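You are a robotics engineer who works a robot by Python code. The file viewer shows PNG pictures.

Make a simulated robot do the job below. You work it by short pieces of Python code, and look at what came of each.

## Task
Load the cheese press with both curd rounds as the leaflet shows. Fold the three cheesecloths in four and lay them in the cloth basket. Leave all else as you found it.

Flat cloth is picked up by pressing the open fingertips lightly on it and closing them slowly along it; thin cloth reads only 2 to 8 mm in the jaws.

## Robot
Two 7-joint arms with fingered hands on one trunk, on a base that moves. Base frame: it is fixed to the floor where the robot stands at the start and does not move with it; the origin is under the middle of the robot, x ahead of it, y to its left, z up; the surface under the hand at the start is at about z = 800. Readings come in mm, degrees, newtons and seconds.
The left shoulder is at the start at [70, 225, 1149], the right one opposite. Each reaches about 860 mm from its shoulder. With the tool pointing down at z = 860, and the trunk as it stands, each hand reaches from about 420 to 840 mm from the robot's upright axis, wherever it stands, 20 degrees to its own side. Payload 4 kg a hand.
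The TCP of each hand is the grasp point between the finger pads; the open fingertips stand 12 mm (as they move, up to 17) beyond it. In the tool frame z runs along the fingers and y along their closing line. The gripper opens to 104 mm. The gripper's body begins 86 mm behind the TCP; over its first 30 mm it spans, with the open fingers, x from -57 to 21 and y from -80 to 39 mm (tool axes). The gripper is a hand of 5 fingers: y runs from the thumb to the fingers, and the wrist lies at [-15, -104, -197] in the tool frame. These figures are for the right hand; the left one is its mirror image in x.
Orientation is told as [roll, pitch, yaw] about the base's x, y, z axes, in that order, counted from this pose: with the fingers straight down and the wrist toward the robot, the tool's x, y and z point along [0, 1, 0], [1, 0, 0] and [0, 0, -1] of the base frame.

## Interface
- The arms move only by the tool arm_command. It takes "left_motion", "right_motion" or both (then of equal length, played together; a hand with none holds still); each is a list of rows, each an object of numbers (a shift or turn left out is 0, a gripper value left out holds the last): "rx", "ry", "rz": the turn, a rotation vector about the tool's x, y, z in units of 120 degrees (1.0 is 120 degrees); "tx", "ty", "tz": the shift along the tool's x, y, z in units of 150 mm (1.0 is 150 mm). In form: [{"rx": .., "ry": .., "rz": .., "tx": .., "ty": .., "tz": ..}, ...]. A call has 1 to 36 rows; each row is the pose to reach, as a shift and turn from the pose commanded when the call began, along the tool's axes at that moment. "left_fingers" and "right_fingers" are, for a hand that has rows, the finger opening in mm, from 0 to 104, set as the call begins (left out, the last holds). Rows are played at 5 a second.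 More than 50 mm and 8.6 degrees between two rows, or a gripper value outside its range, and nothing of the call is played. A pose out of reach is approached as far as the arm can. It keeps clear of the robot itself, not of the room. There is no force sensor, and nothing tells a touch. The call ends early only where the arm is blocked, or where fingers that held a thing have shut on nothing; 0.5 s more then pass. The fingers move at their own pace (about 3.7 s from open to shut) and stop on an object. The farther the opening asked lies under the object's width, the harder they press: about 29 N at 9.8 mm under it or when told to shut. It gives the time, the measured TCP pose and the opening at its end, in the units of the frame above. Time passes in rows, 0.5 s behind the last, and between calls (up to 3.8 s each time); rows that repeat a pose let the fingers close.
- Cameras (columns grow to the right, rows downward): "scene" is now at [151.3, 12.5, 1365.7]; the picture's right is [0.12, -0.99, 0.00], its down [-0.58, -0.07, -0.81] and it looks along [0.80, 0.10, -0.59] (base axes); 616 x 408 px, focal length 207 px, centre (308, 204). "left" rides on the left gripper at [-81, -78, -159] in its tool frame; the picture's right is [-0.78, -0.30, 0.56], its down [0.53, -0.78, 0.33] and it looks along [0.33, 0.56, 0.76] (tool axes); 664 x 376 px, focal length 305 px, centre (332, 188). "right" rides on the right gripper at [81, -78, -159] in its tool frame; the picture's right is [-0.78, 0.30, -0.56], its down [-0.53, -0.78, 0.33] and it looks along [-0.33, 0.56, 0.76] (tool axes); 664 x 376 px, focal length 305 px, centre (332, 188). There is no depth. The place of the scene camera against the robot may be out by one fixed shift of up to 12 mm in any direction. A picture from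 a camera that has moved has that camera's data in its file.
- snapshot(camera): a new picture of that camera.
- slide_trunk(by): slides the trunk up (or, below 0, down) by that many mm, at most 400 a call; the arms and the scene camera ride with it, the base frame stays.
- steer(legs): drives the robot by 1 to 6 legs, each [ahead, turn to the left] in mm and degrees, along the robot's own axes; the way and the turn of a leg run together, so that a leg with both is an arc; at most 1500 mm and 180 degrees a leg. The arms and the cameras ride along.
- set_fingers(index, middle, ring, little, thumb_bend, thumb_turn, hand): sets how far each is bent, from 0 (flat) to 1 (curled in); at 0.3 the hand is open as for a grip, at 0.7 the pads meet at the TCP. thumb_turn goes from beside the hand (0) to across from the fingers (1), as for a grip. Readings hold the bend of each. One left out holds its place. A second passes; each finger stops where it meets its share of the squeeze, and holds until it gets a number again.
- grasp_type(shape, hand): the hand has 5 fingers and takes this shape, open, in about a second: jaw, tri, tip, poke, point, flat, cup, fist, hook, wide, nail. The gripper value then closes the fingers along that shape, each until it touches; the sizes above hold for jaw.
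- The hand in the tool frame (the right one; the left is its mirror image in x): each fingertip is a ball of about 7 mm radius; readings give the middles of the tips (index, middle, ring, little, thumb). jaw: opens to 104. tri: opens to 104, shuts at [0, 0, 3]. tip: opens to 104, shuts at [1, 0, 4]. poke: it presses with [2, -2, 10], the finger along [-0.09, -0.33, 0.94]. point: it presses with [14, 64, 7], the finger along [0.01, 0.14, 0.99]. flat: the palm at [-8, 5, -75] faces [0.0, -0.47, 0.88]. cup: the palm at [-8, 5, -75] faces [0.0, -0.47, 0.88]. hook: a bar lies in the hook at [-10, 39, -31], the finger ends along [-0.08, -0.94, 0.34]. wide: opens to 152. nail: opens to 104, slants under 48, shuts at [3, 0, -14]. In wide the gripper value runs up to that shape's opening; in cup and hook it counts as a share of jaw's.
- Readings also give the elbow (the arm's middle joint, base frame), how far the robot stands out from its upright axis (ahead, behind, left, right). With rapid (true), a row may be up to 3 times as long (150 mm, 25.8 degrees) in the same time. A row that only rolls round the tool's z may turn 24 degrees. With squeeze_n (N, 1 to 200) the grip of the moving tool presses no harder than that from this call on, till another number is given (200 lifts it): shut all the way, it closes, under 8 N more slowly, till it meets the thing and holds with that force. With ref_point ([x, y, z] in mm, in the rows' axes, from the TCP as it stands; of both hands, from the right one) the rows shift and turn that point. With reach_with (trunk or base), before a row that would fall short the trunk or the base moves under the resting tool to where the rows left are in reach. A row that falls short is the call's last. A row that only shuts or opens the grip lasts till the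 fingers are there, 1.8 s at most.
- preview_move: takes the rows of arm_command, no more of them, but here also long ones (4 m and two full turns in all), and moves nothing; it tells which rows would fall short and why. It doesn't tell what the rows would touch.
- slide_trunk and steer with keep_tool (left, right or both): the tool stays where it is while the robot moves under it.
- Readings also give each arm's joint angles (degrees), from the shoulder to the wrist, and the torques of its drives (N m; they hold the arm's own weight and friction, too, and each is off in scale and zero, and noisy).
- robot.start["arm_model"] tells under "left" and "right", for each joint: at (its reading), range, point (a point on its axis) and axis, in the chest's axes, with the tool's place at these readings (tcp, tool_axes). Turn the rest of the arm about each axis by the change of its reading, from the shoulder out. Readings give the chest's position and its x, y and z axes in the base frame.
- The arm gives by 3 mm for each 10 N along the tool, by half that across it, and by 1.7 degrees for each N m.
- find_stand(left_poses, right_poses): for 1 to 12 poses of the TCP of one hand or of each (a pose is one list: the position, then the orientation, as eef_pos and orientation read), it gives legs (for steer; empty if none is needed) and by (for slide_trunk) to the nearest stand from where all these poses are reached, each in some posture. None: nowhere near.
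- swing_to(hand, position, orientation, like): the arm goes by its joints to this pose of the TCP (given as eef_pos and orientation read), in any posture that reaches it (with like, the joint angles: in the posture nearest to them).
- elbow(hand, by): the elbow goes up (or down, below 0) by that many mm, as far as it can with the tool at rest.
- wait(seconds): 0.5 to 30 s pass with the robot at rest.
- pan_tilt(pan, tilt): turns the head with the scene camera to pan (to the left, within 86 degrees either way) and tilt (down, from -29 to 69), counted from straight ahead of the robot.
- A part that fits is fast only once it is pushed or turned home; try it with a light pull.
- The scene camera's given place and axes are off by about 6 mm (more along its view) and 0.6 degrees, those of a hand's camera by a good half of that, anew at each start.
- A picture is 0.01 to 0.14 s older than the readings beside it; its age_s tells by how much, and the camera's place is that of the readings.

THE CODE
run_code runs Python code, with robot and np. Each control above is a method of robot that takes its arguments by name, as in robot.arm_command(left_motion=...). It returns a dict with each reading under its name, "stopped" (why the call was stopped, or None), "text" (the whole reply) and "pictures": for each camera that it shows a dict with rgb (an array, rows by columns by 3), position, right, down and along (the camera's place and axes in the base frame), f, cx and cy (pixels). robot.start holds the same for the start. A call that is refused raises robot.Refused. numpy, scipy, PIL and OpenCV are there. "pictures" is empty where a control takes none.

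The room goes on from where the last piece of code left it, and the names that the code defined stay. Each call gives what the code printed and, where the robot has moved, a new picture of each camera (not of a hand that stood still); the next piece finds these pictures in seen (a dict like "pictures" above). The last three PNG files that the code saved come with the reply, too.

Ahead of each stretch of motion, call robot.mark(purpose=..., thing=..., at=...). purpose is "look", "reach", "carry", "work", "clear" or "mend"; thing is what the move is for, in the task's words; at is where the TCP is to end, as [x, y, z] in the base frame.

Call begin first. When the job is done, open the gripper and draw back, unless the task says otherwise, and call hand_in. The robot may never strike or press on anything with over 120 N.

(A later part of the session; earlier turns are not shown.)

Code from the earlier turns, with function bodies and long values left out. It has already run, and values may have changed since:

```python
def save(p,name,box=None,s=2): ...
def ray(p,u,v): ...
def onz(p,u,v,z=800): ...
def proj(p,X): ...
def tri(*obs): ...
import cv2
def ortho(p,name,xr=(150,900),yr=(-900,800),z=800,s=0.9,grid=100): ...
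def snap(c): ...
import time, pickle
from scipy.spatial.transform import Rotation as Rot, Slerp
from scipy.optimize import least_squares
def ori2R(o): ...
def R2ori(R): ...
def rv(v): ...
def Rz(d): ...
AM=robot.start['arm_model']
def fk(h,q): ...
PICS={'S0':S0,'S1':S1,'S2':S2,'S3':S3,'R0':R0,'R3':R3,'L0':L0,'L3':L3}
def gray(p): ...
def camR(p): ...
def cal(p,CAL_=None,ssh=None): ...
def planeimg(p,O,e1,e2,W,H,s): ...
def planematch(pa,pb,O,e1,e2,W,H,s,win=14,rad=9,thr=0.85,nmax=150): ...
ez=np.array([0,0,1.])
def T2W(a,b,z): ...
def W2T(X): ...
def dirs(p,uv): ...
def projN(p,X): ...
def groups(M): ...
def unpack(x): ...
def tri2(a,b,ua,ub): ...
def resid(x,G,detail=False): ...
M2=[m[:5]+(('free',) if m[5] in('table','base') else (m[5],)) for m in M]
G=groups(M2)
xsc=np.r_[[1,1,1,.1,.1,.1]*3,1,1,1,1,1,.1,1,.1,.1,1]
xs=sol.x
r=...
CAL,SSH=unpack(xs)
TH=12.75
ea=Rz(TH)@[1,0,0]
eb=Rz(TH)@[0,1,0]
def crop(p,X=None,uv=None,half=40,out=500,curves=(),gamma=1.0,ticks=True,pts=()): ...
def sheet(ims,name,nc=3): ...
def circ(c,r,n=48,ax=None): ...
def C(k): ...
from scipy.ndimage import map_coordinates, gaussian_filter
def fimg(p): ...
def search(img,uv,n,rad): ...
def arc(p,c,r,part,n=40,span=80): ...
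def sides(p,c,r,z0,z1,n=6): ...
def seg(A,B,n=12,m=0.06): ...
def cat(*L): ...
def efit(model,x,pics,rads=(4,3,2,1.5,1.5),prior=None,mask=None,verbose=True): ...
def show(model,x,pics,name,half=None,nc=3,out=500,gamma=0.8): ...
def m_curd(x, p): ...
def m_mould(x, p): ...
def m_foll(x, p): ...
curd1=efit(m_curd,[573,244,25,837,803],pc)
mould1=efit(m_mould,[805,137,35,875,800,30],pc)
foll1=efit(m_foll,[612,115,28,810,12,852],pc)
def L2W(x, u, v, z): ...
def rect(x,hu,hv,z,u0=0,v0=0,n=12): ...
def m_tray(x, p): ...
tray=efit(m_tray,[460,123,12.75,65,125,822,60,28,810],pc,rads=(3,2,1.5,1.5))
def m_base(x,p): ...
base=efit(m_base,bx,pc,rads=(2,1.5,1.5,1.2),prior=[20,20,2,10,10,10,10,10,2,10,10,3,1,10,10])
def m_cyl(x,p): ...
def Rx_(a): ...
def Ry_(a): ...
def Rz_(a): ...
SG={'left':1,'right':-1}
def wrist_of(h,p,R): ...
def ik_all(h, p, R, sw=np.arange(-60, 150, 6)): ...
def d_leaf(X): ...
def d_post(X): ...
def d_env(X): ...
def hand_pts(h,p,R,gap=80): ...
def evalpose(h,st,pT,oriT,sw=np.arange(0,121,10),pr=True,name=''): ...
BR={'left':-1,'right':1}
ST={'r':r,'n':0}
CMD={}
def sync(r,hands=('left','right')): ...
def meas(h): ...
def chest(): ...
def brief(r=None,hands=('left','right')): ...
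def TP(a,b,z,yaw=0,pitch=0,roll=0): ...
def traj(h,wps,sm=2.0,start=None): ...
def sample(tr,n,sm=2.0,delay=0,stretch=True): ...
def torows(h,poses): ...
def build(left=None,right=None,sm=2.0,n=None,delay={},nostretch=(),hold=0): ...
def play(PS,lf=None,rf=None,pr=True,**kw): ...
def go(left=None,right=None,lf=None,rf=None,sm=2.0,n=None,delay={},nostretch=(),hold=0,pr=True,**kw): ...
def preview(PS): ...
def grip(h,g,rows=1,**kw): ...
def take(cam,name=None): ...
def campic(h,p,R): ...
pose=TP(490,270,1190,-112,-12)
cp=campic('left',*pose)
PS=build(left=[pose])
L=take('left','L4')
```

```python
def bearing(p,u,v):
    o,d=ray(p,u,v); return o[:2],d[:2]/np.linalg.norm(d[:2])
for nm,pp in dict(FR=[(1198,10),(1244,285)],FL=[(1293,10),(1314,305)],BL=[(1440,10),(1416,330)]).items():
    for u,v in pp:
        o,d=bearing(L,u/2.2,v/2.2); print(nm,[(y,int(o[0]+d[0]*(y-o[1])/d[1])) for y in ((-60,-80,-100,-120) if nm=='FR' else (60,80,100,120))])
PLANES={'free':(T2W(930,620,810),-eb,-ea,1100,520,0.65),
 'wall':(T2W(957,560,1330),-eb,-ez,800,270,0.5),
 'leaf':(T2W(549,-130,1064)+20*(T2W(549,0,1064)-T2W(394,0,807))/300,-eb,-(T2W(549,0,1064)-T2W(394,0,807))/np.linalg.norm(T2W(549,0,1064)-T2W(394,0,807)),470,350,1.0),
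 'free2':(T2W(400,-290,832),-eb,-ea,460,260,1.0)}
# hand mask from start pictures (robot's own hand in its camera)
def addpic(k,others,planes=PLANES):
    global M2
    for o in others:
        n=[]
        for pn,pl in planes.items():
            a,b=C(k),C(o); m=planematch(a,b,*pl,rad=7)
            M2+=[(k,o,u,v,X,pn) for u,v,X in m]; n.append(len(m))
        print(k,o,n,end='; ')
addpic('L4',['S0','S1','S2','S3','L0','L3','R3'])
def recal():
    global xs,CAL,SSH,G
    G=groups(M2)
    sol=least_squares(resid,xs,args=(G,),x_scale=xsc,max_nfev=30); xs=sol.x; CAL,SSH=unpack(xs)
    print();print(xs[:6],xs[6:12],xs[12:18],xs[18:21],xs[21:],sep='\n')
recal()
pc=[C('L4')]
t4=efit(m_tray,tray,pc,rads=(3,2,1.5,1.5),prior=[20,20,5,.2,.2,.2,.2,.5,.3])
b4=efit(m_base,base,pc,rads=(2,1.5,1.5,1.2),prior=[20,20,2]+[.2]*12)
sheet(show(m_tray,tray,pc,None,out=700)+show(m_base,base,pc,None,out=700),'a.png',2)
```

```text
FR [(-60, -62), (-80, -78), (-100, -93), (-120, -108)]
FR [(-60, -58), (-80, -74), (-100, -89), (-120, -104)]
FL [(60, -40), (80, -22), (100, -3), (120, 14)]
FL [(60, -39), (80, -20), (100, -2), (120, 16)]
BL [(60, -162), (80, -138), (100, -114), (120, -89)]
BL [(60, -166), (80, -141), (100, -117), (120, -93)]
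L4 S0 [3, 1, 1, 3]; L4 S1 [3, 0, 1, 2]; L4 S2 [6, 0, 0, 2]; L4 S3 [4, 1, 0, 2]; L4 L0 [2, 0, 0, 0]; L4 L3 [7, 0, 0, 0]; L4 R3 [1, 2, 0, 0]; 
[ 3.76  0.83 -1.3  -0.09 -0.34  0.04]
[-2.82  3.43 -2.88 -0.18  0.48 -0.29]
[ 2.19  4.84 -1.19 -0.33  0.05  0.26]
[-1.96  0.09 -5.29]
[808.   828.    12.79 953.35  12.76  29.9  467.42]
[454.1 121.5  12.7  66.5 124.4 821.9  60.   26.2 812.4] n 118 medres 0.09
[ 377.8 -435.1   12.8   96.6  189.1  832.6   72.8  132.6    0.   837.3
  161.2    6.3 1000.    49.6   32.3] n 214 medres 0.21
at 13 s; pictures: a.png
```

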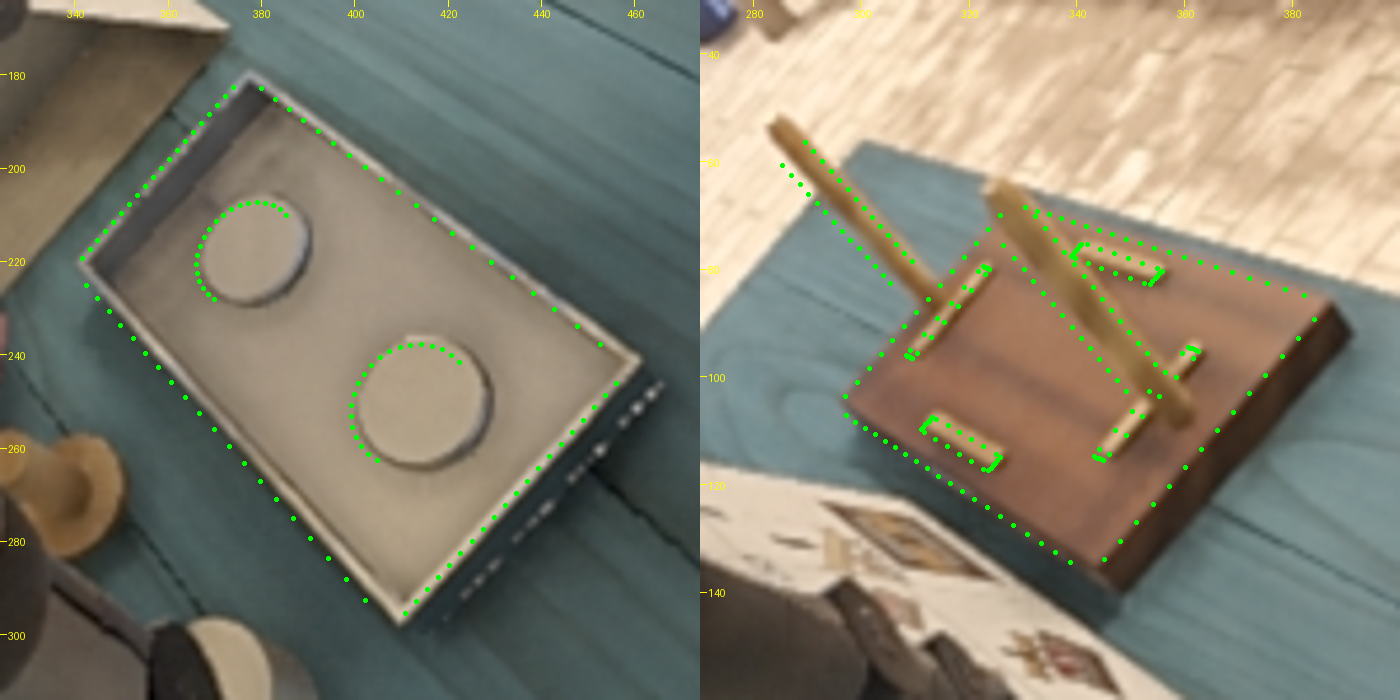

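```python
from scipy.sparse import lil_matrix
# --- own-hand mask in the hand cameras (open jaw) ---
def polymask(poly,shape=(376,664)):
    m=np.zeros(shape,'uint8'); cv2.fillPoly(m,[np.array(poly,'int32')],1); return m
polyL=[(0,215),(68,228),(120,178),(185,130),(245,112),(272,125),(305,130),(336,158),(334,178),(295,198),(310,225),(332,275),(372,292),(395,335),(388,358),(330,345),(300,322),(228,292),(222,330),(200,376),(0,376)]
HM={'left':polymask(polyL),'right':polymask([(664-u,v) for u,v in polyL])}
def visible(p,uv):
    H,W=p['rgb'].shape[:2]; u=uv[:,0].astype(int).clip(0,W-1);v=uv[:,1].astype(int).clip(0,H-1)
    ok=np.ones(len(uv),bool)
    if p.get('mask') is not None: ok&=p['mask'][v,u]==0
    elif p['cam']!='scene': ok&=HM[p['cam']][v,u]==0
    return ok
def cal(p,CAL_=None,ssh=None,dp=None):
    c=np.array((CAL_ or CAL)[p['cam']])+(p.get('dp',0) if dp is None else dp); R=p.get('R0')
    if R is None: R=p['R0']=camR(p); p['pos0']=np.array(p['position'],float)
    q=dict(p); R2=R@rv(c[3:]*np.pi/180); pos=p['pos0']+R@c[:3]
    if p['cam']=='scene': pos=pos+Rz(p.get('heading',0))@(SSH if ssh is None else ssh)
    q.update(position=pos,right=R2[:,0],down=R2[:,1],along=R2[:,2]); return q
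def edges(model,x,p,rad):
    X,D=model(x,p); uv=projN(p,X); t=projN(p,X+0.5*D)-uv; t/=np.linalg.norm(t,axis=1)[:,None]+1e-9
    n=np.stack([-t[:,1],t[:,0]],1); off,ok,st=search(fimg(p),uv,n,rad)
    ok&=visible(p,uv)&((X-p['position'])@p['along']>20)
    return uv+n*off[:,None],n,ok
def efit(model,x,pics,rads=(4,3,2,1.5,1.5),prior=None,mask=None,verbose=True):
    x=np.array(x,float); x00=x.copy()
    free=np.arange(len(x)) if prior is None else np.nonzero(np.array(prior)>0)[0]
    for rad in rads:
        T=[]
        for j,p in enumerate(pics):
            q,n,ok=edges(model,x,p,rad)
            if mask: ok&=mask(j,q)
            T.append((q,n,ok))
        def f(y):
            xx=x.copy(); xx[free]=y
            r_=np.concatenate([((projN(p,model(xx,p)[0])-q)*n).sum(1)[ok] for p,(q,n,ok) in zip(pics,T)])/0.35
            r_=np.sign(r_)*np.sqrt(np.log1p(r_**2))
            return r_ if prior is None else np.r_[r_,2*(y-x00[free])/np.array(prior)[free]]
        s=least_squares(f,x[free]); x[free]=s.x
    nn=sum(t[2].sum() for t in T)
    if verbose: print(np.round(x,1),'n',nn,'inl',(abs(s.fun[:nn])<0.9).sum())
    return x
OBJ={'tray':[m_tray,tray+np.r_[-3.8,-.4,0,0,0,0,0,0,0],['L0','L3','L4','R0','R3','S0','S1','S2','S3']],
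     'base':[m_base,base+np.r_[-3.8,-.4,np.zeros(13)],['S0','S1','S3','S2','R3','R0','L4']],
     'curd1':[m_curd,curd1+[-3.8,-.4,0,0,0],['L0','L3','S1','S3']],
     'mould1':[m_mould,mould1+[-3.8,-.4,0,0,0,0],['L0','L3','R3','S1','S0','L4']],
     'foll1':[m_foll,foll1+[-3.8,-.4,0,0,0,0],['L0','L3','R3','S1','S0']]}
def joint(OBJ,rads=(2,1.5),keys=None):
    global xs,CAL,SSH
    G=groups(M2); keys=keys or sorted({k for g in G for k in g[:2]}|{k for o in OBJ.values() for k in o[2]})
    ip={k:28+6*i for i,k in enumerate(keys)}; n0=28+6*len(keys); io={}
    for nm,o in OBJ.items(): io[nm]=slice(n0,n0+len(o[1])); n0+=len(o[1])
    x=np.zeros(n0); x[:28]=xs
    for k in keys: x[ip[k]:ip[k]+6]=PICS[k].get('dp',0)
    for nm,o in OBJ.items(): x[io[nm]]=o[1]
    xinit=x.copy()
    sig=np.full(n0,20.); mu=xinit.copy(); mu[:21]=0
    sig[:21]=np.r_[4,4,6,.4,.4,.4,[2.2,2.2,3.3,.22,.22,.22]*2,6,6,6]
    for k in keys: sig[ip[k]:ip[k]+6]=[.3,.3,.3,.05,.05,.05] if k[0]=='S' else [.5,.5,.5,.08,.08,.08]; mu[ip[k]:ip[k]+6]=0
    cidx={'scene':list(range(0,6))+[18,19,20],'left':list(range(6,12)),'right':list(range(12,18))}
    def cam(x,k):
        Cc,ssh=unpack(x); return cal(PICS[k],Cc,ssh,x[ip[k]:ip[k]+6])
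    def dep(k): return cidx[PICS[k]['cam']]+list(range(ip[k],ip[k]+6))
    for rad in rads:
        B=[]
        for (ka,kb,pn),(ua,ub) in G.items():
            def f(x,ka=ka,kb=kb,pn=pn,ua=ua,ub=ub):
                a,b=cam(x,ka),cam(x,kb)
                if pn in('wall','leaf'):
                    if pn=='wall': n=Rz(x[23])@[1,0,0];d0=x[24]
                    else: n=Rz(x[25])@[np.cos(np.radians(x[26])),0,-np.sin(np.radians(x[26]))]; d0=n@T2W(x[27],-370,940)
                    da=dirs(a,ua);db=dirs(b,ub)
                    Xm=(a['position']+da*((d0-n@a['position'])/(da@n))[:,None]+b['position']+db*((d0-n@b['position'])/(db@n))[:,None])/2
                else: Xm=tri2(a,b,ua,ub)
                return np.hstack([projN(a,Xm)-ua,projN(b,Xm)-ub]).ravel()/0.2
            B.append((f,sorted(set(dep(ka)+dep(kb)+([23,24] if pn=='wall' else [25,26,27] if pn=='leaf' else []))),min(1,10/len(ua))*0.4))
        for nm,o in OBJ.items():
            for k in o[2]:
                q,n,ok=edges(o[0],x[io[nm]],cam(x,k),rad)
                if ok.sum()<4: continue
                def f(x,nm=nm,k=k,q=q,n=n,ok=ok,m=o[0]):
                    p=cam(x,k); return ((projN(p,m(x[io[nm]],p)[0])-q)*n).sum(1)[ok]/0.3
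                B.append((f,dep(k)+list(range(io[nm].start,io[nm].stop)),min(1,25/ok.sum())))
        for it in range(3):
            Hh=np.diag(1/sig**2); g=(x-mu)/sig**2
            for f,idx,wg in B:
                r0=f(x); w=wg/(1+r0**2); J=np.zeros((len(r0),len(idx)))
                for j,i in enumerate(idx):
                    x2=x.copy(); x2[i]+=0.01; J[:,j]=(f(x2)-r0)/0.01
                Hh[np.ix_(idx,idx)]+=J.T@(J*w[:,None]); g[idx]+=J.T@(w*r0)
            x=x-np.linalg.solve(Hh,g)
    sd=np.sqrt(np.diag(np.linalg.inv(Hh)))
    xs=x[:28].copy(); CAL,SSH=unpack(xs)
    for k in keys: PICS[k]['dp']=x[ip[k]:ip[k]+6].copy()
    print(xs[:6],xs[6:12],xs[12:18],xs[18:21],xs[23:],'sd',np.round(sd[6:18],2),sep='\n')
    for k in keys: print(k,PICS[k]['dp'])
    for nm,o in OBJ.items(): o[1]=x[io[nm]].copy(); print(nm,np.round(o[1],1),'T',np.round(W2T([o[1][0],o[1][1],0])[:2],1),'sd',np.round(sd[io[nm]][:2],1))
t0=time.time(); joint(OBJ,rads=(2.5,2,1.5)); print(time.time()-t0)
pc=[C('L4')]
sheet(show(m_tray,OBJ['tray'][1],pc,None,out=700)+show(m_base,OBJ['base'][1],pc,None,out=700),'a.png',2)
```

```text
[ 3.82  1.01 -1.06 -0.07 -0.42 -0.04]
[-2.74  3.51 -1.56 -0.21  0.33 -0.36]
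[ 1.65  2.77 -0.07 -0.28  0.03  0.17]
[-0.57  0.61 -5.52]
[ 12.99 953.8   12.89  29.92 470.2 ]
sd
[1.21 0.87 1.28 0.08 0.07 0.09 1.18 1.12 1.55 0.09 0.08 0.1 ]
L0 [-0.3  -0.07 -0.19  0.03 -0.   -0.03]
L3 [ 0.12  0.07  0.05  0.01  0.   -0.02]
L4 [ 0.04  0.18  0.1  -0.07  0.04 -0.  ]
R0 [-0.    0.18  0.15 -0.01  0.    0.02]
R3 [ 0.09 -0.04 -0.15 -0.02  0.    0.01]
S0 [-0.03  0.02 -0.04 -0.   -0.01  0.02]
S1 [ 0.01  0.03 -0.    0.01 -0.01  0.01]
S2 [ 0.03 -0.02  0.01  0.    0.01 -0.  ]
S3 [ 0.02 -0.03  0.03 -0.01  0.   -0.03]
tray [455.3 122.9  12.8  65.3 125.1 827.   59.9  26.4 813.8] T [471.2  19.4] sd [0.7 0.6]
base [ 377.8 -440.4   12.9   95.2  189.2  829.4   72.7  132.6    5.9  838.1
  161.1   10.3 1000.    49.8   39.6] T [ 271.3 -512.9] sd [1.5 1.2]
curd1 [567.5 245.9  27.6 839.5 803.2] T [607.7 114.6] sd [0.7 0.6]
mould1 [800.1 142.   33.5 871.7 801.6  29.7] T [811.7 -38.1] sd [0.8 0.8]
foll1 [603.2 114.3  28.8 813.4  13.  863. ] T [613.6 -21.7] sd [0.7 0.6]
5.368239402770996
at 13 s; pictures: a.png
```

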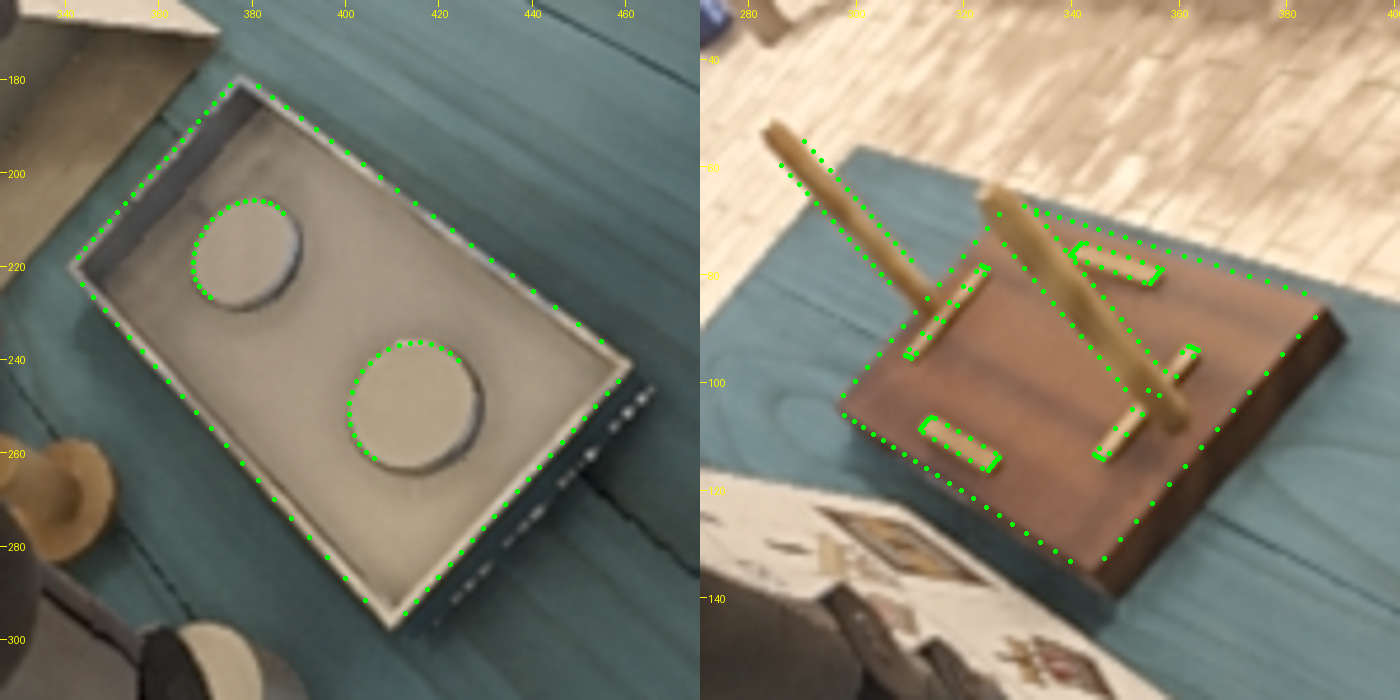

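```python
def bestshift(img,uv,n,ok,R=4):
    t=np.arange(-R*1.5-1,R*1.5+1.01,0.25)
    U=uv[ok,0,None]+n[ok,0,None]*t-0.5; V=uv[ok,1,None]+n[ok,1,None]*t-0.5
    pr=np.stack([map_coordinates(img[...,c],[V,U],order=1,mode='nearest') for c in range(3)],-1)
    g=np.sqrt(np.linalg.norm(pr[:,6:]-pr[:,:-6],axis=-1)); tt=t[3:-3]
    s=np.arange(-R,R+.01,0.25); SU,SV=np.meshgrid(s,s)
    o=n[ok,0,None]*SU.ravel()+n[ok,1,None]*SV.ravel()
    i=np.round((o-tt[0])/0.25).astype(int).clip(0,len(tt)-1)
    sc=np.take_along_axis(g,i,1).sum(0); k=sc.argmax()
    return np.array([SU.ravel()[k],SV.ravel()[k]])
def edges(model,x,p,rad):
    X,D=model(x,p); uv=projN(p,X); t=projN(p,X+0.5*D)-uv; t/=np.linalg.norm(t,axis=1)[:,None]+1e-9
    n=np.stack([-t[:,1],t[:,0]],1); img=fimg(p); H,W=img.shape[:2]
    vis=visible(p,uv)&((X-p['position'])@p['along']>20)&(uv[:,0]>2)&(uv[:,1]>2)&(uv[:,0]<W-2)&(uv[:,1]<H-2)
    if rad<0:
        if vis.sum()>8: uv=uv+bestshift(img,uv,n,vis,-rad)
        rad=1.3
    off,ok,st=search(img,uv,n,rad)
    return uv+n*off[:,None],n,ok&vis
def m_base(x,p):
    c=[L2W(x,su*x[3],sv*x[4],x[5]) for su,sv in((1,1),(1,-1),(-1,-1),(-1,1))]
    L=[seg(c[0],c[1],20),seg(c[1],c[2],14),seg(c[2],c[3],20),seg(c[3],c[0],14)]
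    for s in(-1,1):
        for t in(-1,1):
            L.append(seg(L2W(x,s*x[6]+t*x[8],-x[13],x[9]),L2W(x,s*x[6]+t*x[8],x[13],x[9]),7,0.1))
            L.append(seg(L2W(x,-x[14],s*x[7]+t*x[8],x[9]),L2W(x,x[14],s*x[7]+t*x[8],x[9]),7,0.1))
        L.append(sides(p,L2W(x,0,s*x[10],0),x[11],x[5]+40,x[12]-25,n=14))
    return cat(*L)
OBJ['base'][0]=m_base
joint(OBJ,rads=(-3,-3,-2,1.3))
pc=[C('L4')]
sheet(show(m_tray,OBJ['tray'][1],pc,None,out=700)+show(m_base,OBJ['base'][1],pc+[C('R3'),C('S3')],None,out=700),'a.png',2)
```

```text
[ 3.84  1.06 -0.98 -0.07 -0.42 -0.04]
[-2.81  3.58 -1.7  -0.21  0.33 -0.37]
[ 1.72  2.79 -0.18 -0.27  0.02  0.17]
[-0.66  0.6  -5.3 ]
[ 13.   953.74  12.9   29.92 470.14]
sd
[1.21 0.87 1.28 0.08 0.07 0.09 1.18 1.12 1.55 0.09 0.08 0.1 ]
L0 [-0.31 -0.08 -0.2   0.03 -0.   -0.03]
L3 [ 0.12  0.07  0.05  0.    0.   -0.02]
L4 [ 0.04  0.19  0.1  -0.06  0.04 -0.  ]
R0 [-0.    0.16  0.11 -0.02  0.    0.02]
R3 [ 0.09 -0.02 -0.11 -0.02  0.    0.  ]
S0 [-0.01  0.03 -0.02  0.   -0.02  0.03]
S1 [ 0.01  0.03 -0.01  0.   -0.01  0.01]
S2 [ 0.01 -0.02  0.   -0.    0.02 -0.  ]
S3 [ 0.02 -0.04  0.03 -0.01  0.   -0.03]
tray [455.2 122.9  12.8  65.3 125.2 827.1  59.9  26.4 814. ] T [471.1  19.4] sd [0.7 0.6]
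base [ 377.8 -440.5   12.9   95.1  189.3  829.4   72.7  132.6    5.9  838.1
  160.8   10.3 1000.    49.8   39.6] T [ 271.3 -513. ] sd [1.5 1.2]
curd1 [567.3 245.9  27.6 839.7 803.4] T [607.6 114.7] sd [0.7 0.6]
mould1 [800.1 142.   33.6 871.9 801.8  29.7] T [811.7 -38. ] sd [0.8 0.8]
foll1 [603.2 114.3  28.8 813.5  13.  863.1] T [613.5 -21.6] sd [0.7 0.6]
at 13 s; pictures: a.png
```

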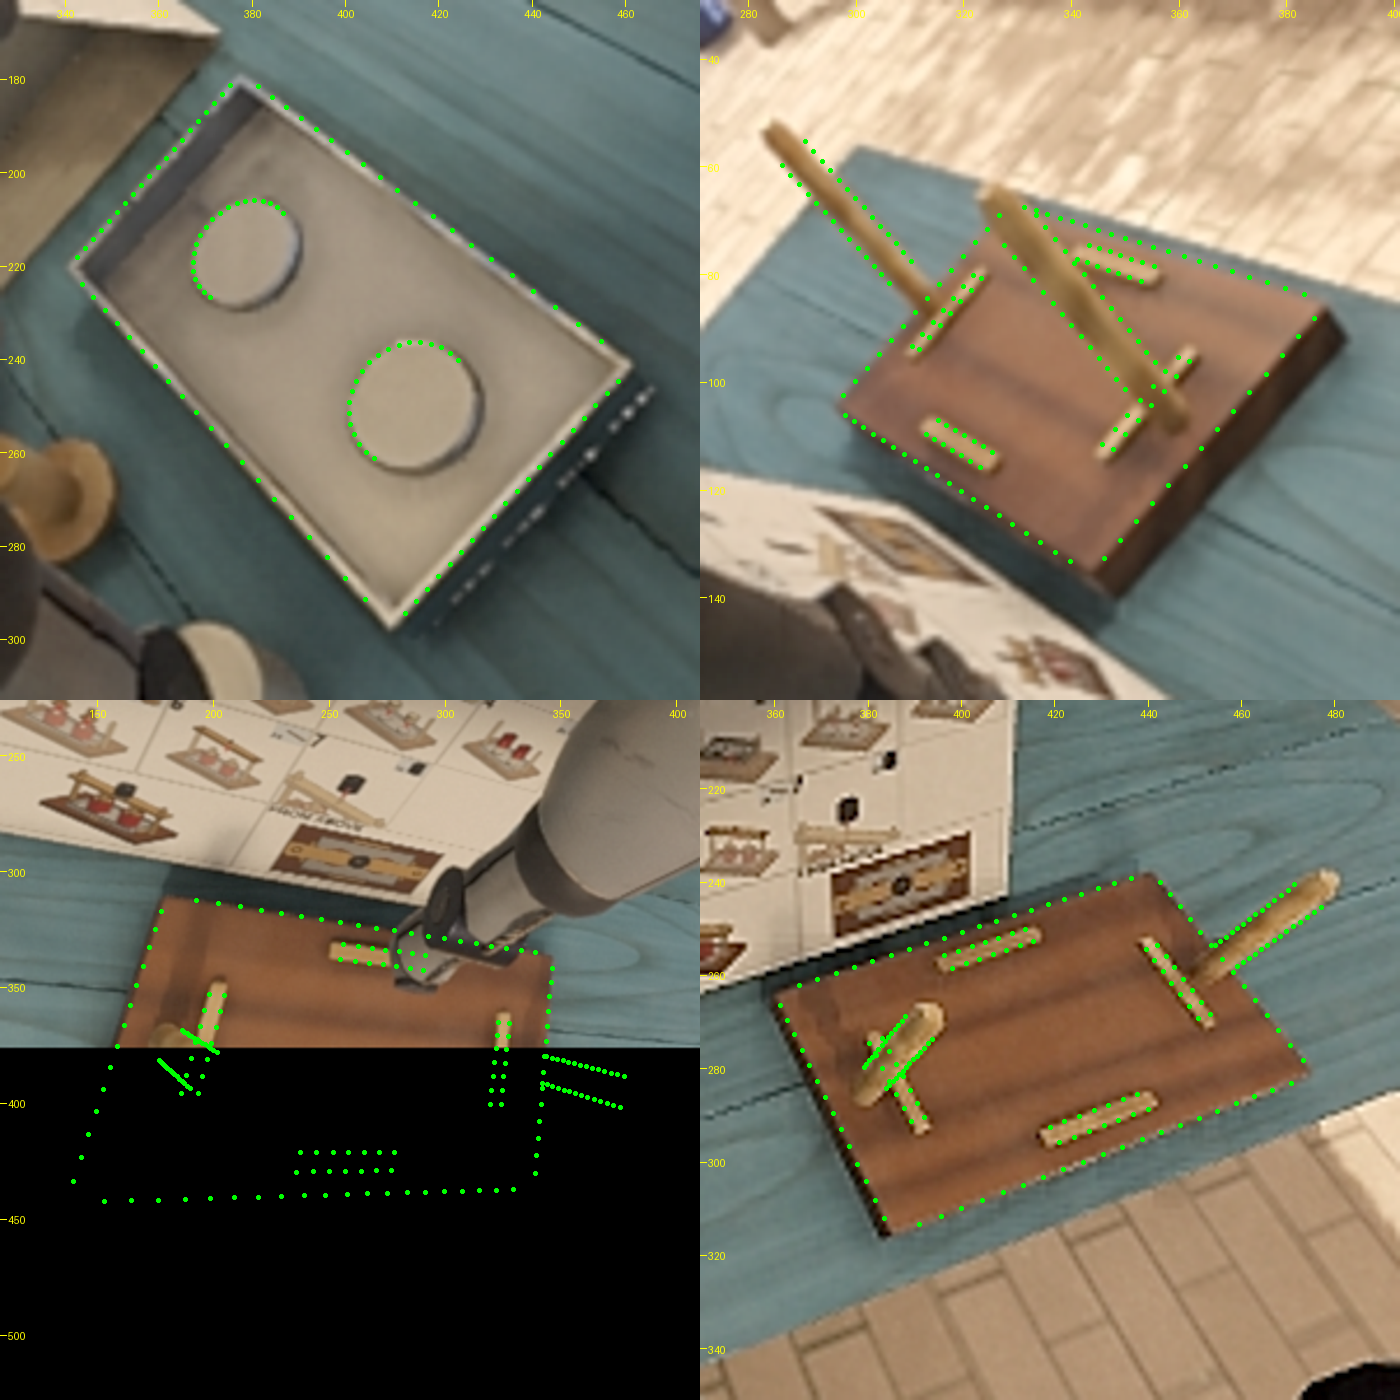

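```python
q0=np.array(ST['r']['right_joint angles']); cpos,cR=chest()
for tgt in ([440,-130,1200],[400,-200,1200]):
    sols=evalpose('right',(0,0,-TH,cpos[2]),tgt,[0,0,0],pr=False)
    q1=[s[1] for s in sols if s[0]==80][0]; print(q1)
    for t in np.linspace(0,1,9):
        p,R,pts,_=fk('right',q0+(q1-q0)*t); print(np.round(W2T(cpos+cR@p)),np.round(W2T(cpos+cR@(p+R@[81,-78,-159]))))
```

```text
[ 76.66  30.66 -82.89 125.08  44.34 -89.66  78.31]
[ 396. -319. 1319.] [ 338. -223. 1478.]
[ 381. -172. 1331.] [ 352. -200. 1521.]
[ 355.  -71. 1402.] [ 387. -211. 1534.]
[ 367.  -35. 1488.] [ 424. -221. 1492.]
[ 426.  -43. 1529.] [ 425. -203. 1417.]
[ 497.  -65. 1494.] [ 385. -158. 1365.]
[ 533.  -84. 1400.] [ 344. -108. 1360.]
[ 511. -101. 1288.] [ 339.  -68. 1372.]
[ 440. -130. 1200.] [ 362.  -49. 1359.]
[ 72.6   46.55 -78.83 135.58  44.98 -86.68  73.22]
[ 396. -319. 1319.] [ 338. -223. 1478.]
[ 375. -182. 1327.] [ 345. -205. 1518.]
[ 344.  -87. 1394.] [ 372. -222. 1531.]
[ 350.  -56. 1478.] [ 403. -243. 1491.]
[ 404.  -73. 1521.] [ 401. -238. 1418.]
[ 469. -108. 1491.] [ 359. -204. 1362.]
[ 503. -142. 1400.] [ 315. -161. 1353.]
[ 478. -170. 1289.] [ 303. -130. 1366.]
[ 400. -200. 1200.] [ 322. -119. 1359.]
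at 13 s; pictures: none, as the robot has not moved
```

```python
pose=TP(440,-110,1200)
robot.mark(purpose="reach", thing="drip tray of the cheese press", at=T2W(471,19,815).tolist())
try:
    r_=robot.swing_to(hand='right',position=pose[0].tolist(),orientation=R2ori(pose[1]).tolist(),like=[82,25,-90,124,45,-88,85])
    sync(r_,['right']); brief(r_)
except robot.Refused as e: print('refused',e)
```

```text
t 17.9 chest [0.3, 0.2, 1428.2] hd 0.00
left T [ 489.5  270.2 1190.2] oriT [  -0.1  -12.1 -111.8] err [-0.5  0.2  0.2] gap 103.7 q [  24   62  -10   89  114 -104  -82] elbT [ 263  468 1290]
right T [ 440.1 -109.6 1199.6] oriT [0.2 0.  0.2] err [0. 0. 0.] gap 103.7 q [ 80  27 -87 124  46 -89  82] elbT [ 280 -430 1378]
at 18 s; pictures: scene, right
```

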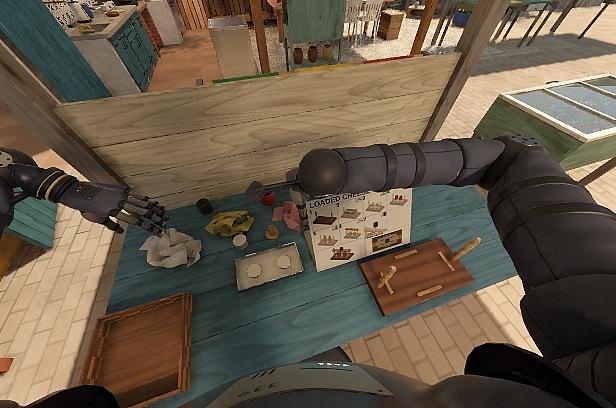

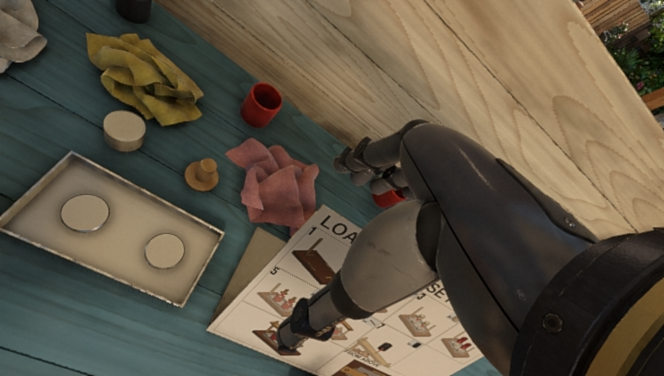

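```python
R5=take('right','R5')
def shape(h,s):
    r_=robot.grasp_type(shape=s,hand=h); ST['r']=r_; return r_
robot.mark(purpose="reach", thing="drip tray of the cheese press", at=T2W(471,23,815).tolist())
shape('right','wide'); print(ST['r']['right_finger_gap'],ST['r']['right_fingertips'])
PS=build(right=[TP(462,10,1090),TP(471,23,890)]); preview(PS)
play(PS,rf=152)
print(ST['r']['right_fingertips'])
R6=take('right','R6'); S6=take('scene','S6')
OBJ['tray'][2]+=['R5','R6']; OBJ['curd1'][2]+=['R5']; OBJ['foll1'][2]+=['R5','R6']; OBJ['mould1'][2]+=['R5']
sheet(show(m_tray,OBJ['tray'][1],[R6,S6],None,out=700),'a.png',2)
```

```text
150.4 [[5.7, 82.0, -14.4], [-11.2, 81.4, -11.0], [-28.2, 81.7, -15.3], [-43.9, 74.2, -32.8], [-0.9, -82.4, -14.6]]
every row is in reach
right fingertips at the last pose, as now bent (base frame): [[534.0, 149.0, 904.0], [536.0, 132.0, 902.0], [541.0, 116.0, 905.0], [537.0, 98.0, 923.0], [374.0, 107.0, 905.0]]
t 22.1 chest [0.2, 0.2, 1429.5] hd 0.00
right T [471.1  20.6 889.2] oriT [-0.1  0.2 -0.3] err [ 0.1 -2.4 -0.8] gap 151.7 q [  50   -2 -105   71   14  -63   91] elbT [ 269 -259 1215]
[[5.7, 82.0, -14.4], [-11.4, 82.6, -12.7], [-28.2, 83.9, -17.7], [-44.9, 77.0, -36.3], [-0.2, -84.0, -14.8]]
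at 22 s; pictures: scene, right, a.png
```

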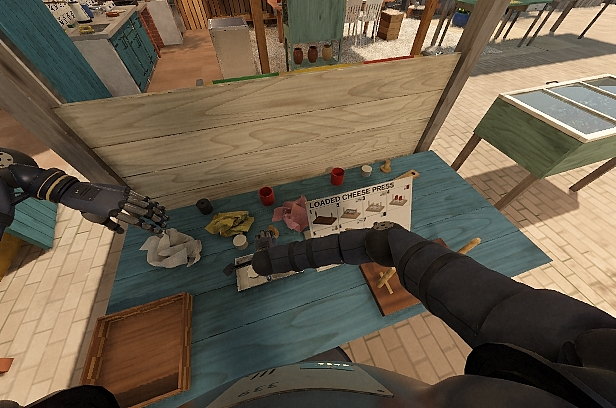

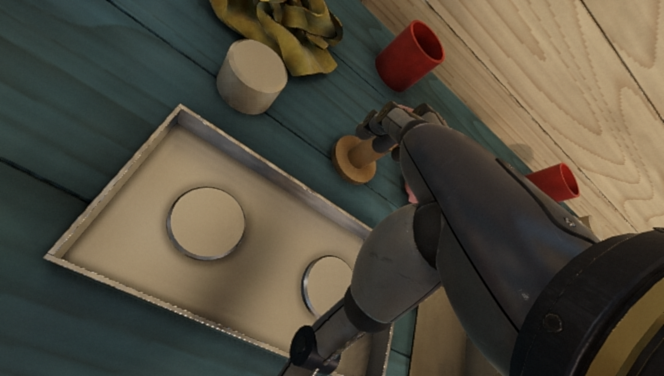

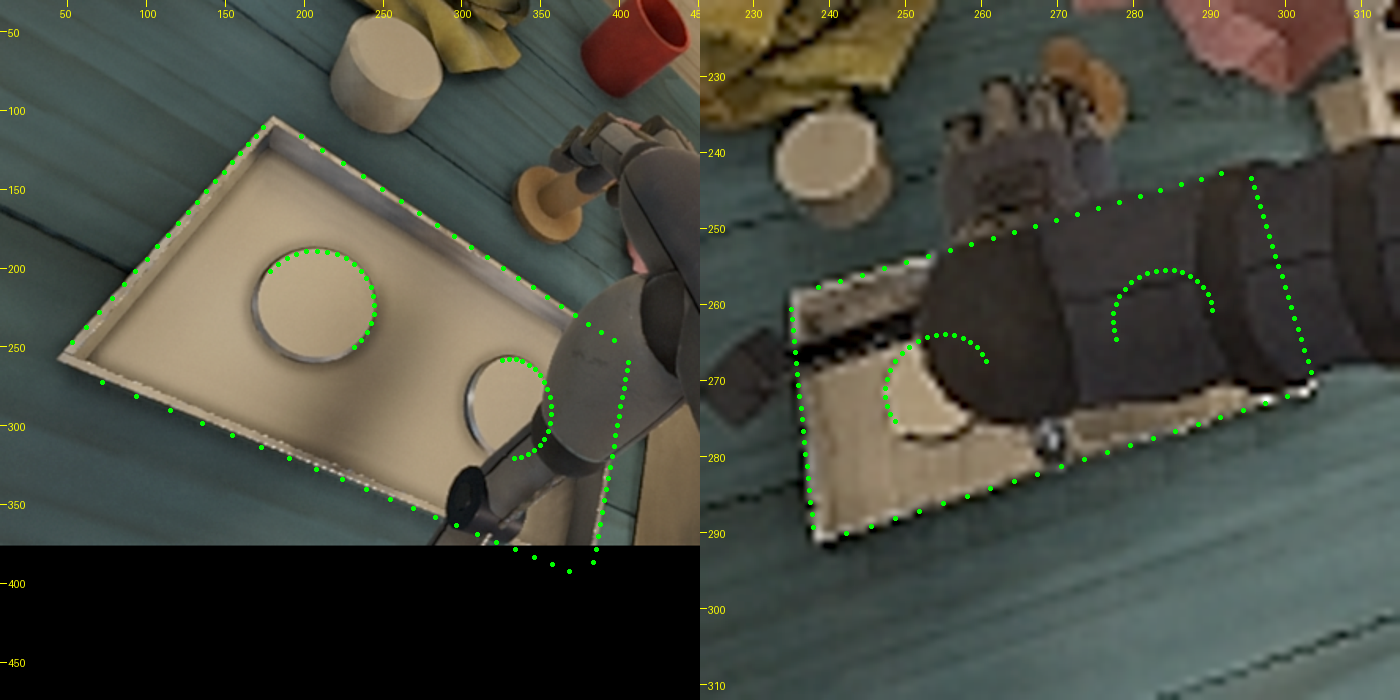

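```python
print(PICS['R6']['position'],seen['right']['position'],PICS['R6']['age_s'])
R6=take('right','R6'); print(PICS['R6']['position'])
PICS['R6']['mask']=polymask([(270,376),(285,325),(340,290),(355,225),(398,195),(395,160),(350,135),(370,100),(440,100),(664,230),(664,376)])
joint(OBJ,rads=(-3,-2,1.3))
sheet(show(m_tray,OBJ['tray'][1],[C('R6'),C('R5')],None,out=700),'a.png',2)
```

```text
[ 361.4  187.1 1049.2] [ 361.4  187.1 1049.2] 0.041
[ 361.4  187.1 1049.2]
[ 4.    1.1  -0.89 -0.06 -0.38  0.02]
[-2.9   3.73 -2.06 -0.17  0.35 -0.31]
[ 1.73  3.48 -0.7  -0.31  0.04  0.23]
[-1.38  1.03 -4.93]
[ 12.92 953.75  12.82  29.9  469.38]
sd
[1.17 0.83 1.26 0.07 0.07 0.08 1.07 0.98 1.38 0.07 0.06 0.08]
L0 [-0.29 -0.05 -0.12  0.03 -0.01 -0.03]
L3 [ 0.08  0.04 -0.01  0.01 -0.   -0.02]
L4 [ 0.06  0.2   0.08 -0.06  0.05  0.  ]
R0 [-0.04  0.03  0.15 -0.01  0.    0.02]
R3 [ 0.16 -0.09 -0.17 -0.01  0.01  0.01]
R5 [-0.08  0.02  0.29 -0.01 -0.    0.02]
R6 [ 0.06  0.22 -0.29 -0.02 -0.01 -0.01]
S0 [ 0.    0.04 -0.01  0.   -0.01  0.02]
S1 [-0.    0.04  0.01 -0.   -0.01  0.01]
S2 [-0.   -0.02  0.02  0.01  0.01  0.  ]
S3 [ 0.03 -0.05 -0.02 -0.    0.   -0.03]
tray [455.  123.   12.7  65.3 125.3 827.2  60.1  26.5 813.4] T [470.9  19.5] sd [0.6 0.6]
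base [ 376.8 -440.7   12.8   95.2  189.4  829.3   72.7  132.7    5.9  838.
  160.8   10.4  999.9   49.7   39.6] T [ 270.2 -512.9] sd [1.2 1. ]
curd1 [567.3 245.9  27.6 839.8 803.3] T [607.6 114.6] sd [0.6 0.6]
mould1 [800.1 141.6  33.6 871.9 801.7  29.7] T [811.7 -38.4] sd [0.7 0.7]
foll1 [603.  114.2  28.8 813.5  13.  863.1] T [613.3 -21.7] sd [0.7 0.6]
at 22 s; pictures: a.png
```

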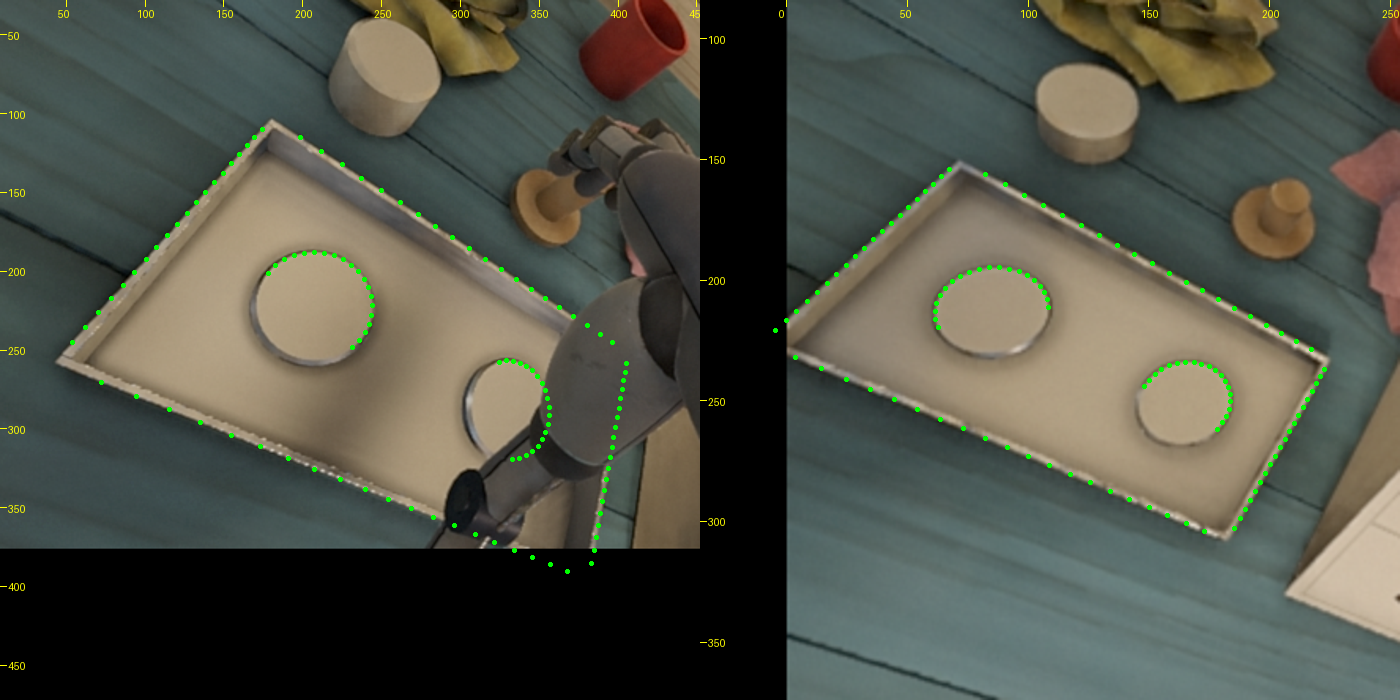

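```python
pm,Rm=PICS['R5']['tcp']['right']; ps,Rs=TP(440,-110,1200)
pc_,Rc_=CMD['right']; CMD['right']=(ps+Rs@Rm.T@(pc_-pm),Rs@Rm.T@Rc_)
brief(hands=['right'])
go(right=[TP(470.9,23,813)+(22,)],sm=2)
print(ST['r']['right_fingertips'])
R7=take('right','R7')
```

```text
t 22.1 chest [0.2, 0.2, 1429.5] hd 0.00
right T [471.1  20.6 889.2] oriT [-0.1  0.2 -0.3] err [-0.2 -0.8 -0.7] gap 151.7 q [  50   -2 -105   71   14  -63   91] elbT [ 269 -259 1215]
t 24.4 chest [0.2, 0.2, 1429.2] hd 0.00
right T [471.1  23.3 813.5] oriT [-0.1  0.2 -0.3] err [0.2 0.3 0.5] gap 151.7 q [ 36  -8 -93  50  -1 -50  83] elbT [ 217 -215 1165]
[[5.7, 82.0, -14.4], [-11.4, 82.6, -12.7], [-28.2, 83.9, -17.7], [-45.3, 77.1, -36.6], [-0.2, -84.0, -14.8]]
at 24 s; pictures: scene, right
```

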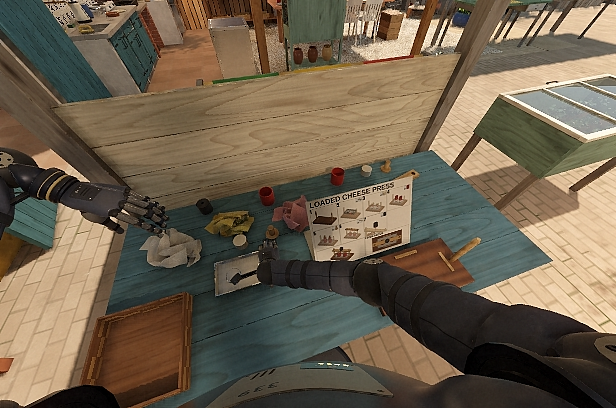

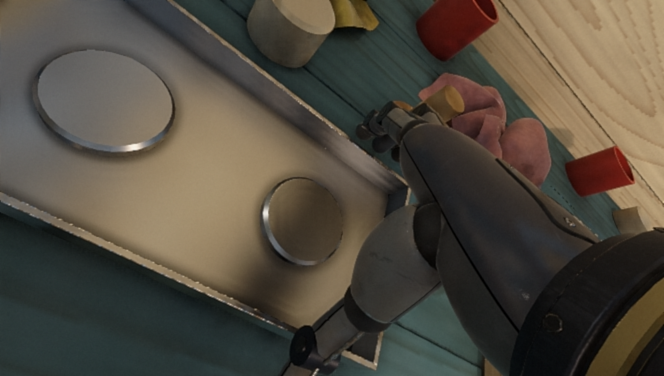

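```python
S8=take('scene','S8'); R8=take('right','R8')
save(R7,'a.png',s=2); save(R8,'b.png',s=2)
sheet([crop(S6,uv=(260,260),half=60,out=700),crop(S8,uv=(260,260),half=60,out=700)],'c.png',2)
print(W2T(onz(R8,106,100,813.4)),W2T(onz(R8,305,219,813.4)),W2T(onz(R8,411,186,827)),W2T(onz(R8,376,368,827)))
```

```text
[473.85 159.85 813.4 ] [474.91  40.71 813.4 ] [540.39 -25.63 827.  ] [412.41 -25.53 827.  ]
at 24 s; pictures: a.png, b.png, c.png
```

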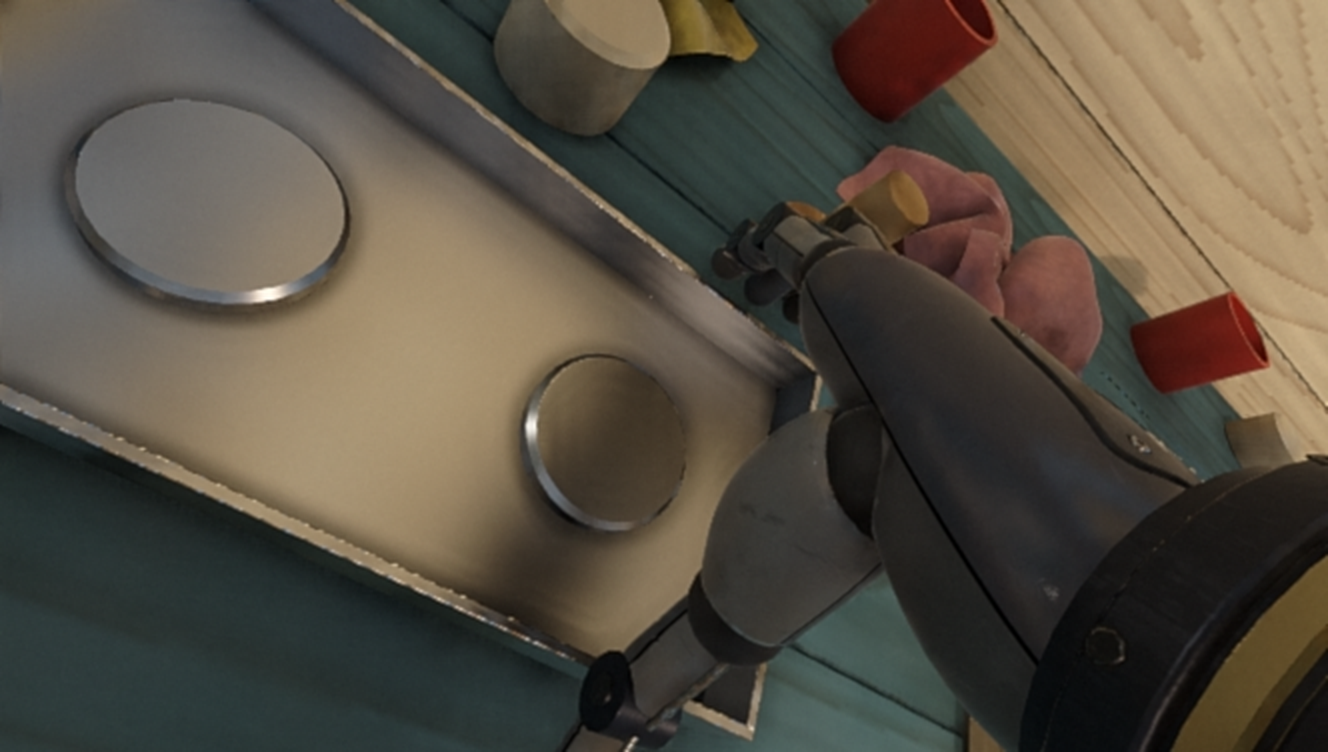

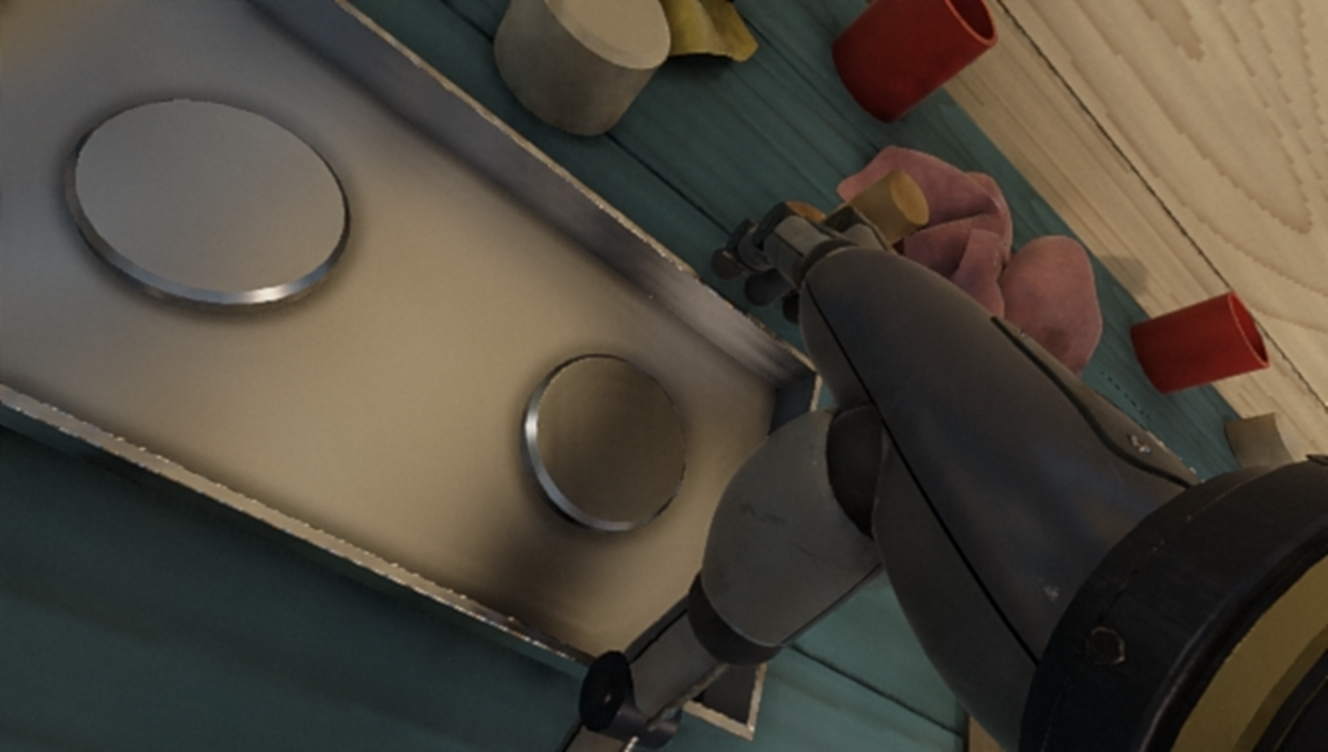

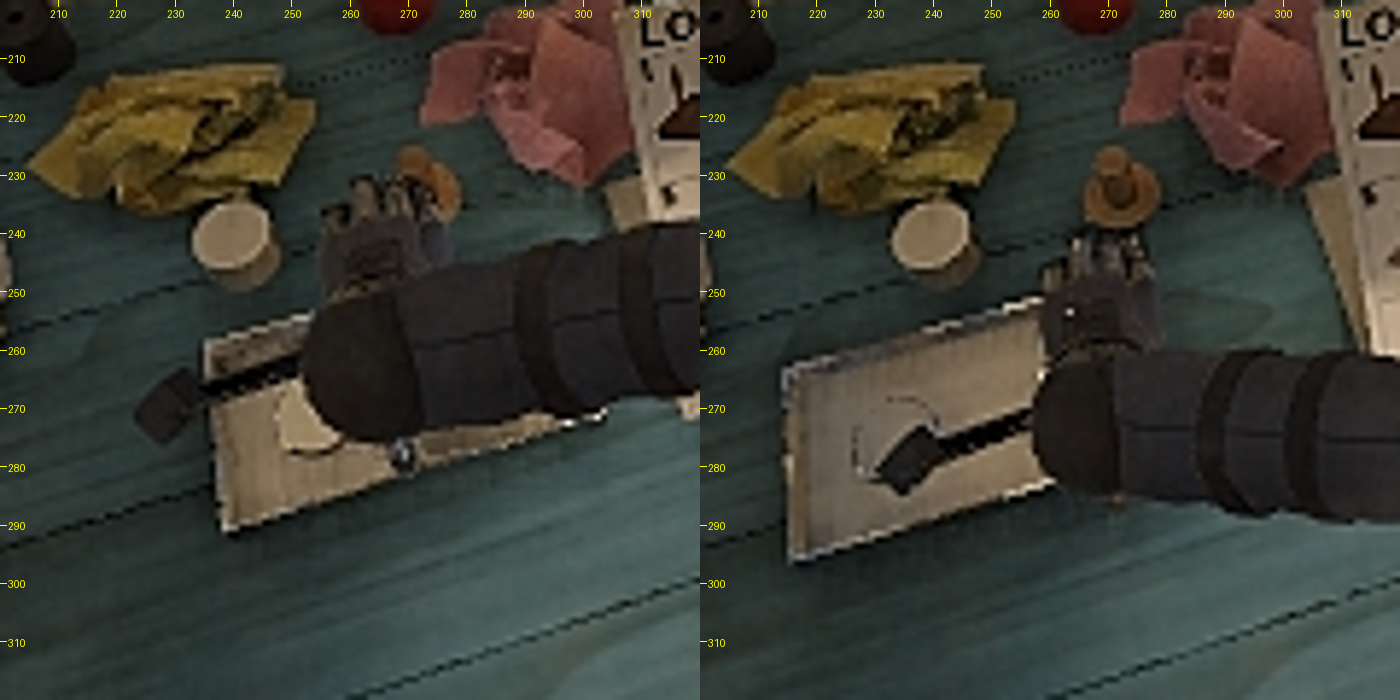

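```python
PICS['R8']['mask']=polymask([(270,376),(285,325),(340,290),(355,225),(398,195),(395,160),(350,135),(370,100),(440,100),(664,230),(664,376)])
t2=OBJ['tray'][1].copy(); t2[:2]=T2W(474.5,100.3,0)[:2]
t2=efit(m_tray,t2,[C('R8'),C('S8')],rads=(4,3,2,1.5),prior=[20,20,5,0,0,0,0,0,0]); print(W2T([t2[0],t2[1],0]),t2[2]-TH)
sheet(show(m_tray,t2,[C('R8'),C('S8')],None,out=700),'a.png',2)
tT=W2T([t2[0],t2[1],0])
pose=TP(tT[0],tT[1]+4,813,t2[2]-TH)
preview(build(right=[pose+(25,)]))
evalpose('right',(0,0,-TH,1429),W2T(pose[0]),[0,0,0]);
```

```text
[443.2 201.8  12.6  65.3 125.3 827.2  60.1  26.5 813.4] n 162 inl 96
[476.77  99.06   0.  ] -0.16522344264804545
right hand would fall short: row 3, 4, 5, 6 (row 3: the arm would meet the robot's body; short by 23.0 mm and 0.0 degrees; the last pose is in reach with the trunk moved by -100.0 mm; with reach_with the robot looks for a place from which the rows are in reach)
right fingertips at the last pose, as now bent (base frame): [[521.0, 230.0, 827.0], [526.0, 213.0, 826.0], [530.0, 197.0, 830.0], [527.0, 179.0, 850.0], [360.0, 188.0, 828.0]]
 right L=636 hand [202. 396. 417.]
at 24 s; pictures: scene, a.png
```

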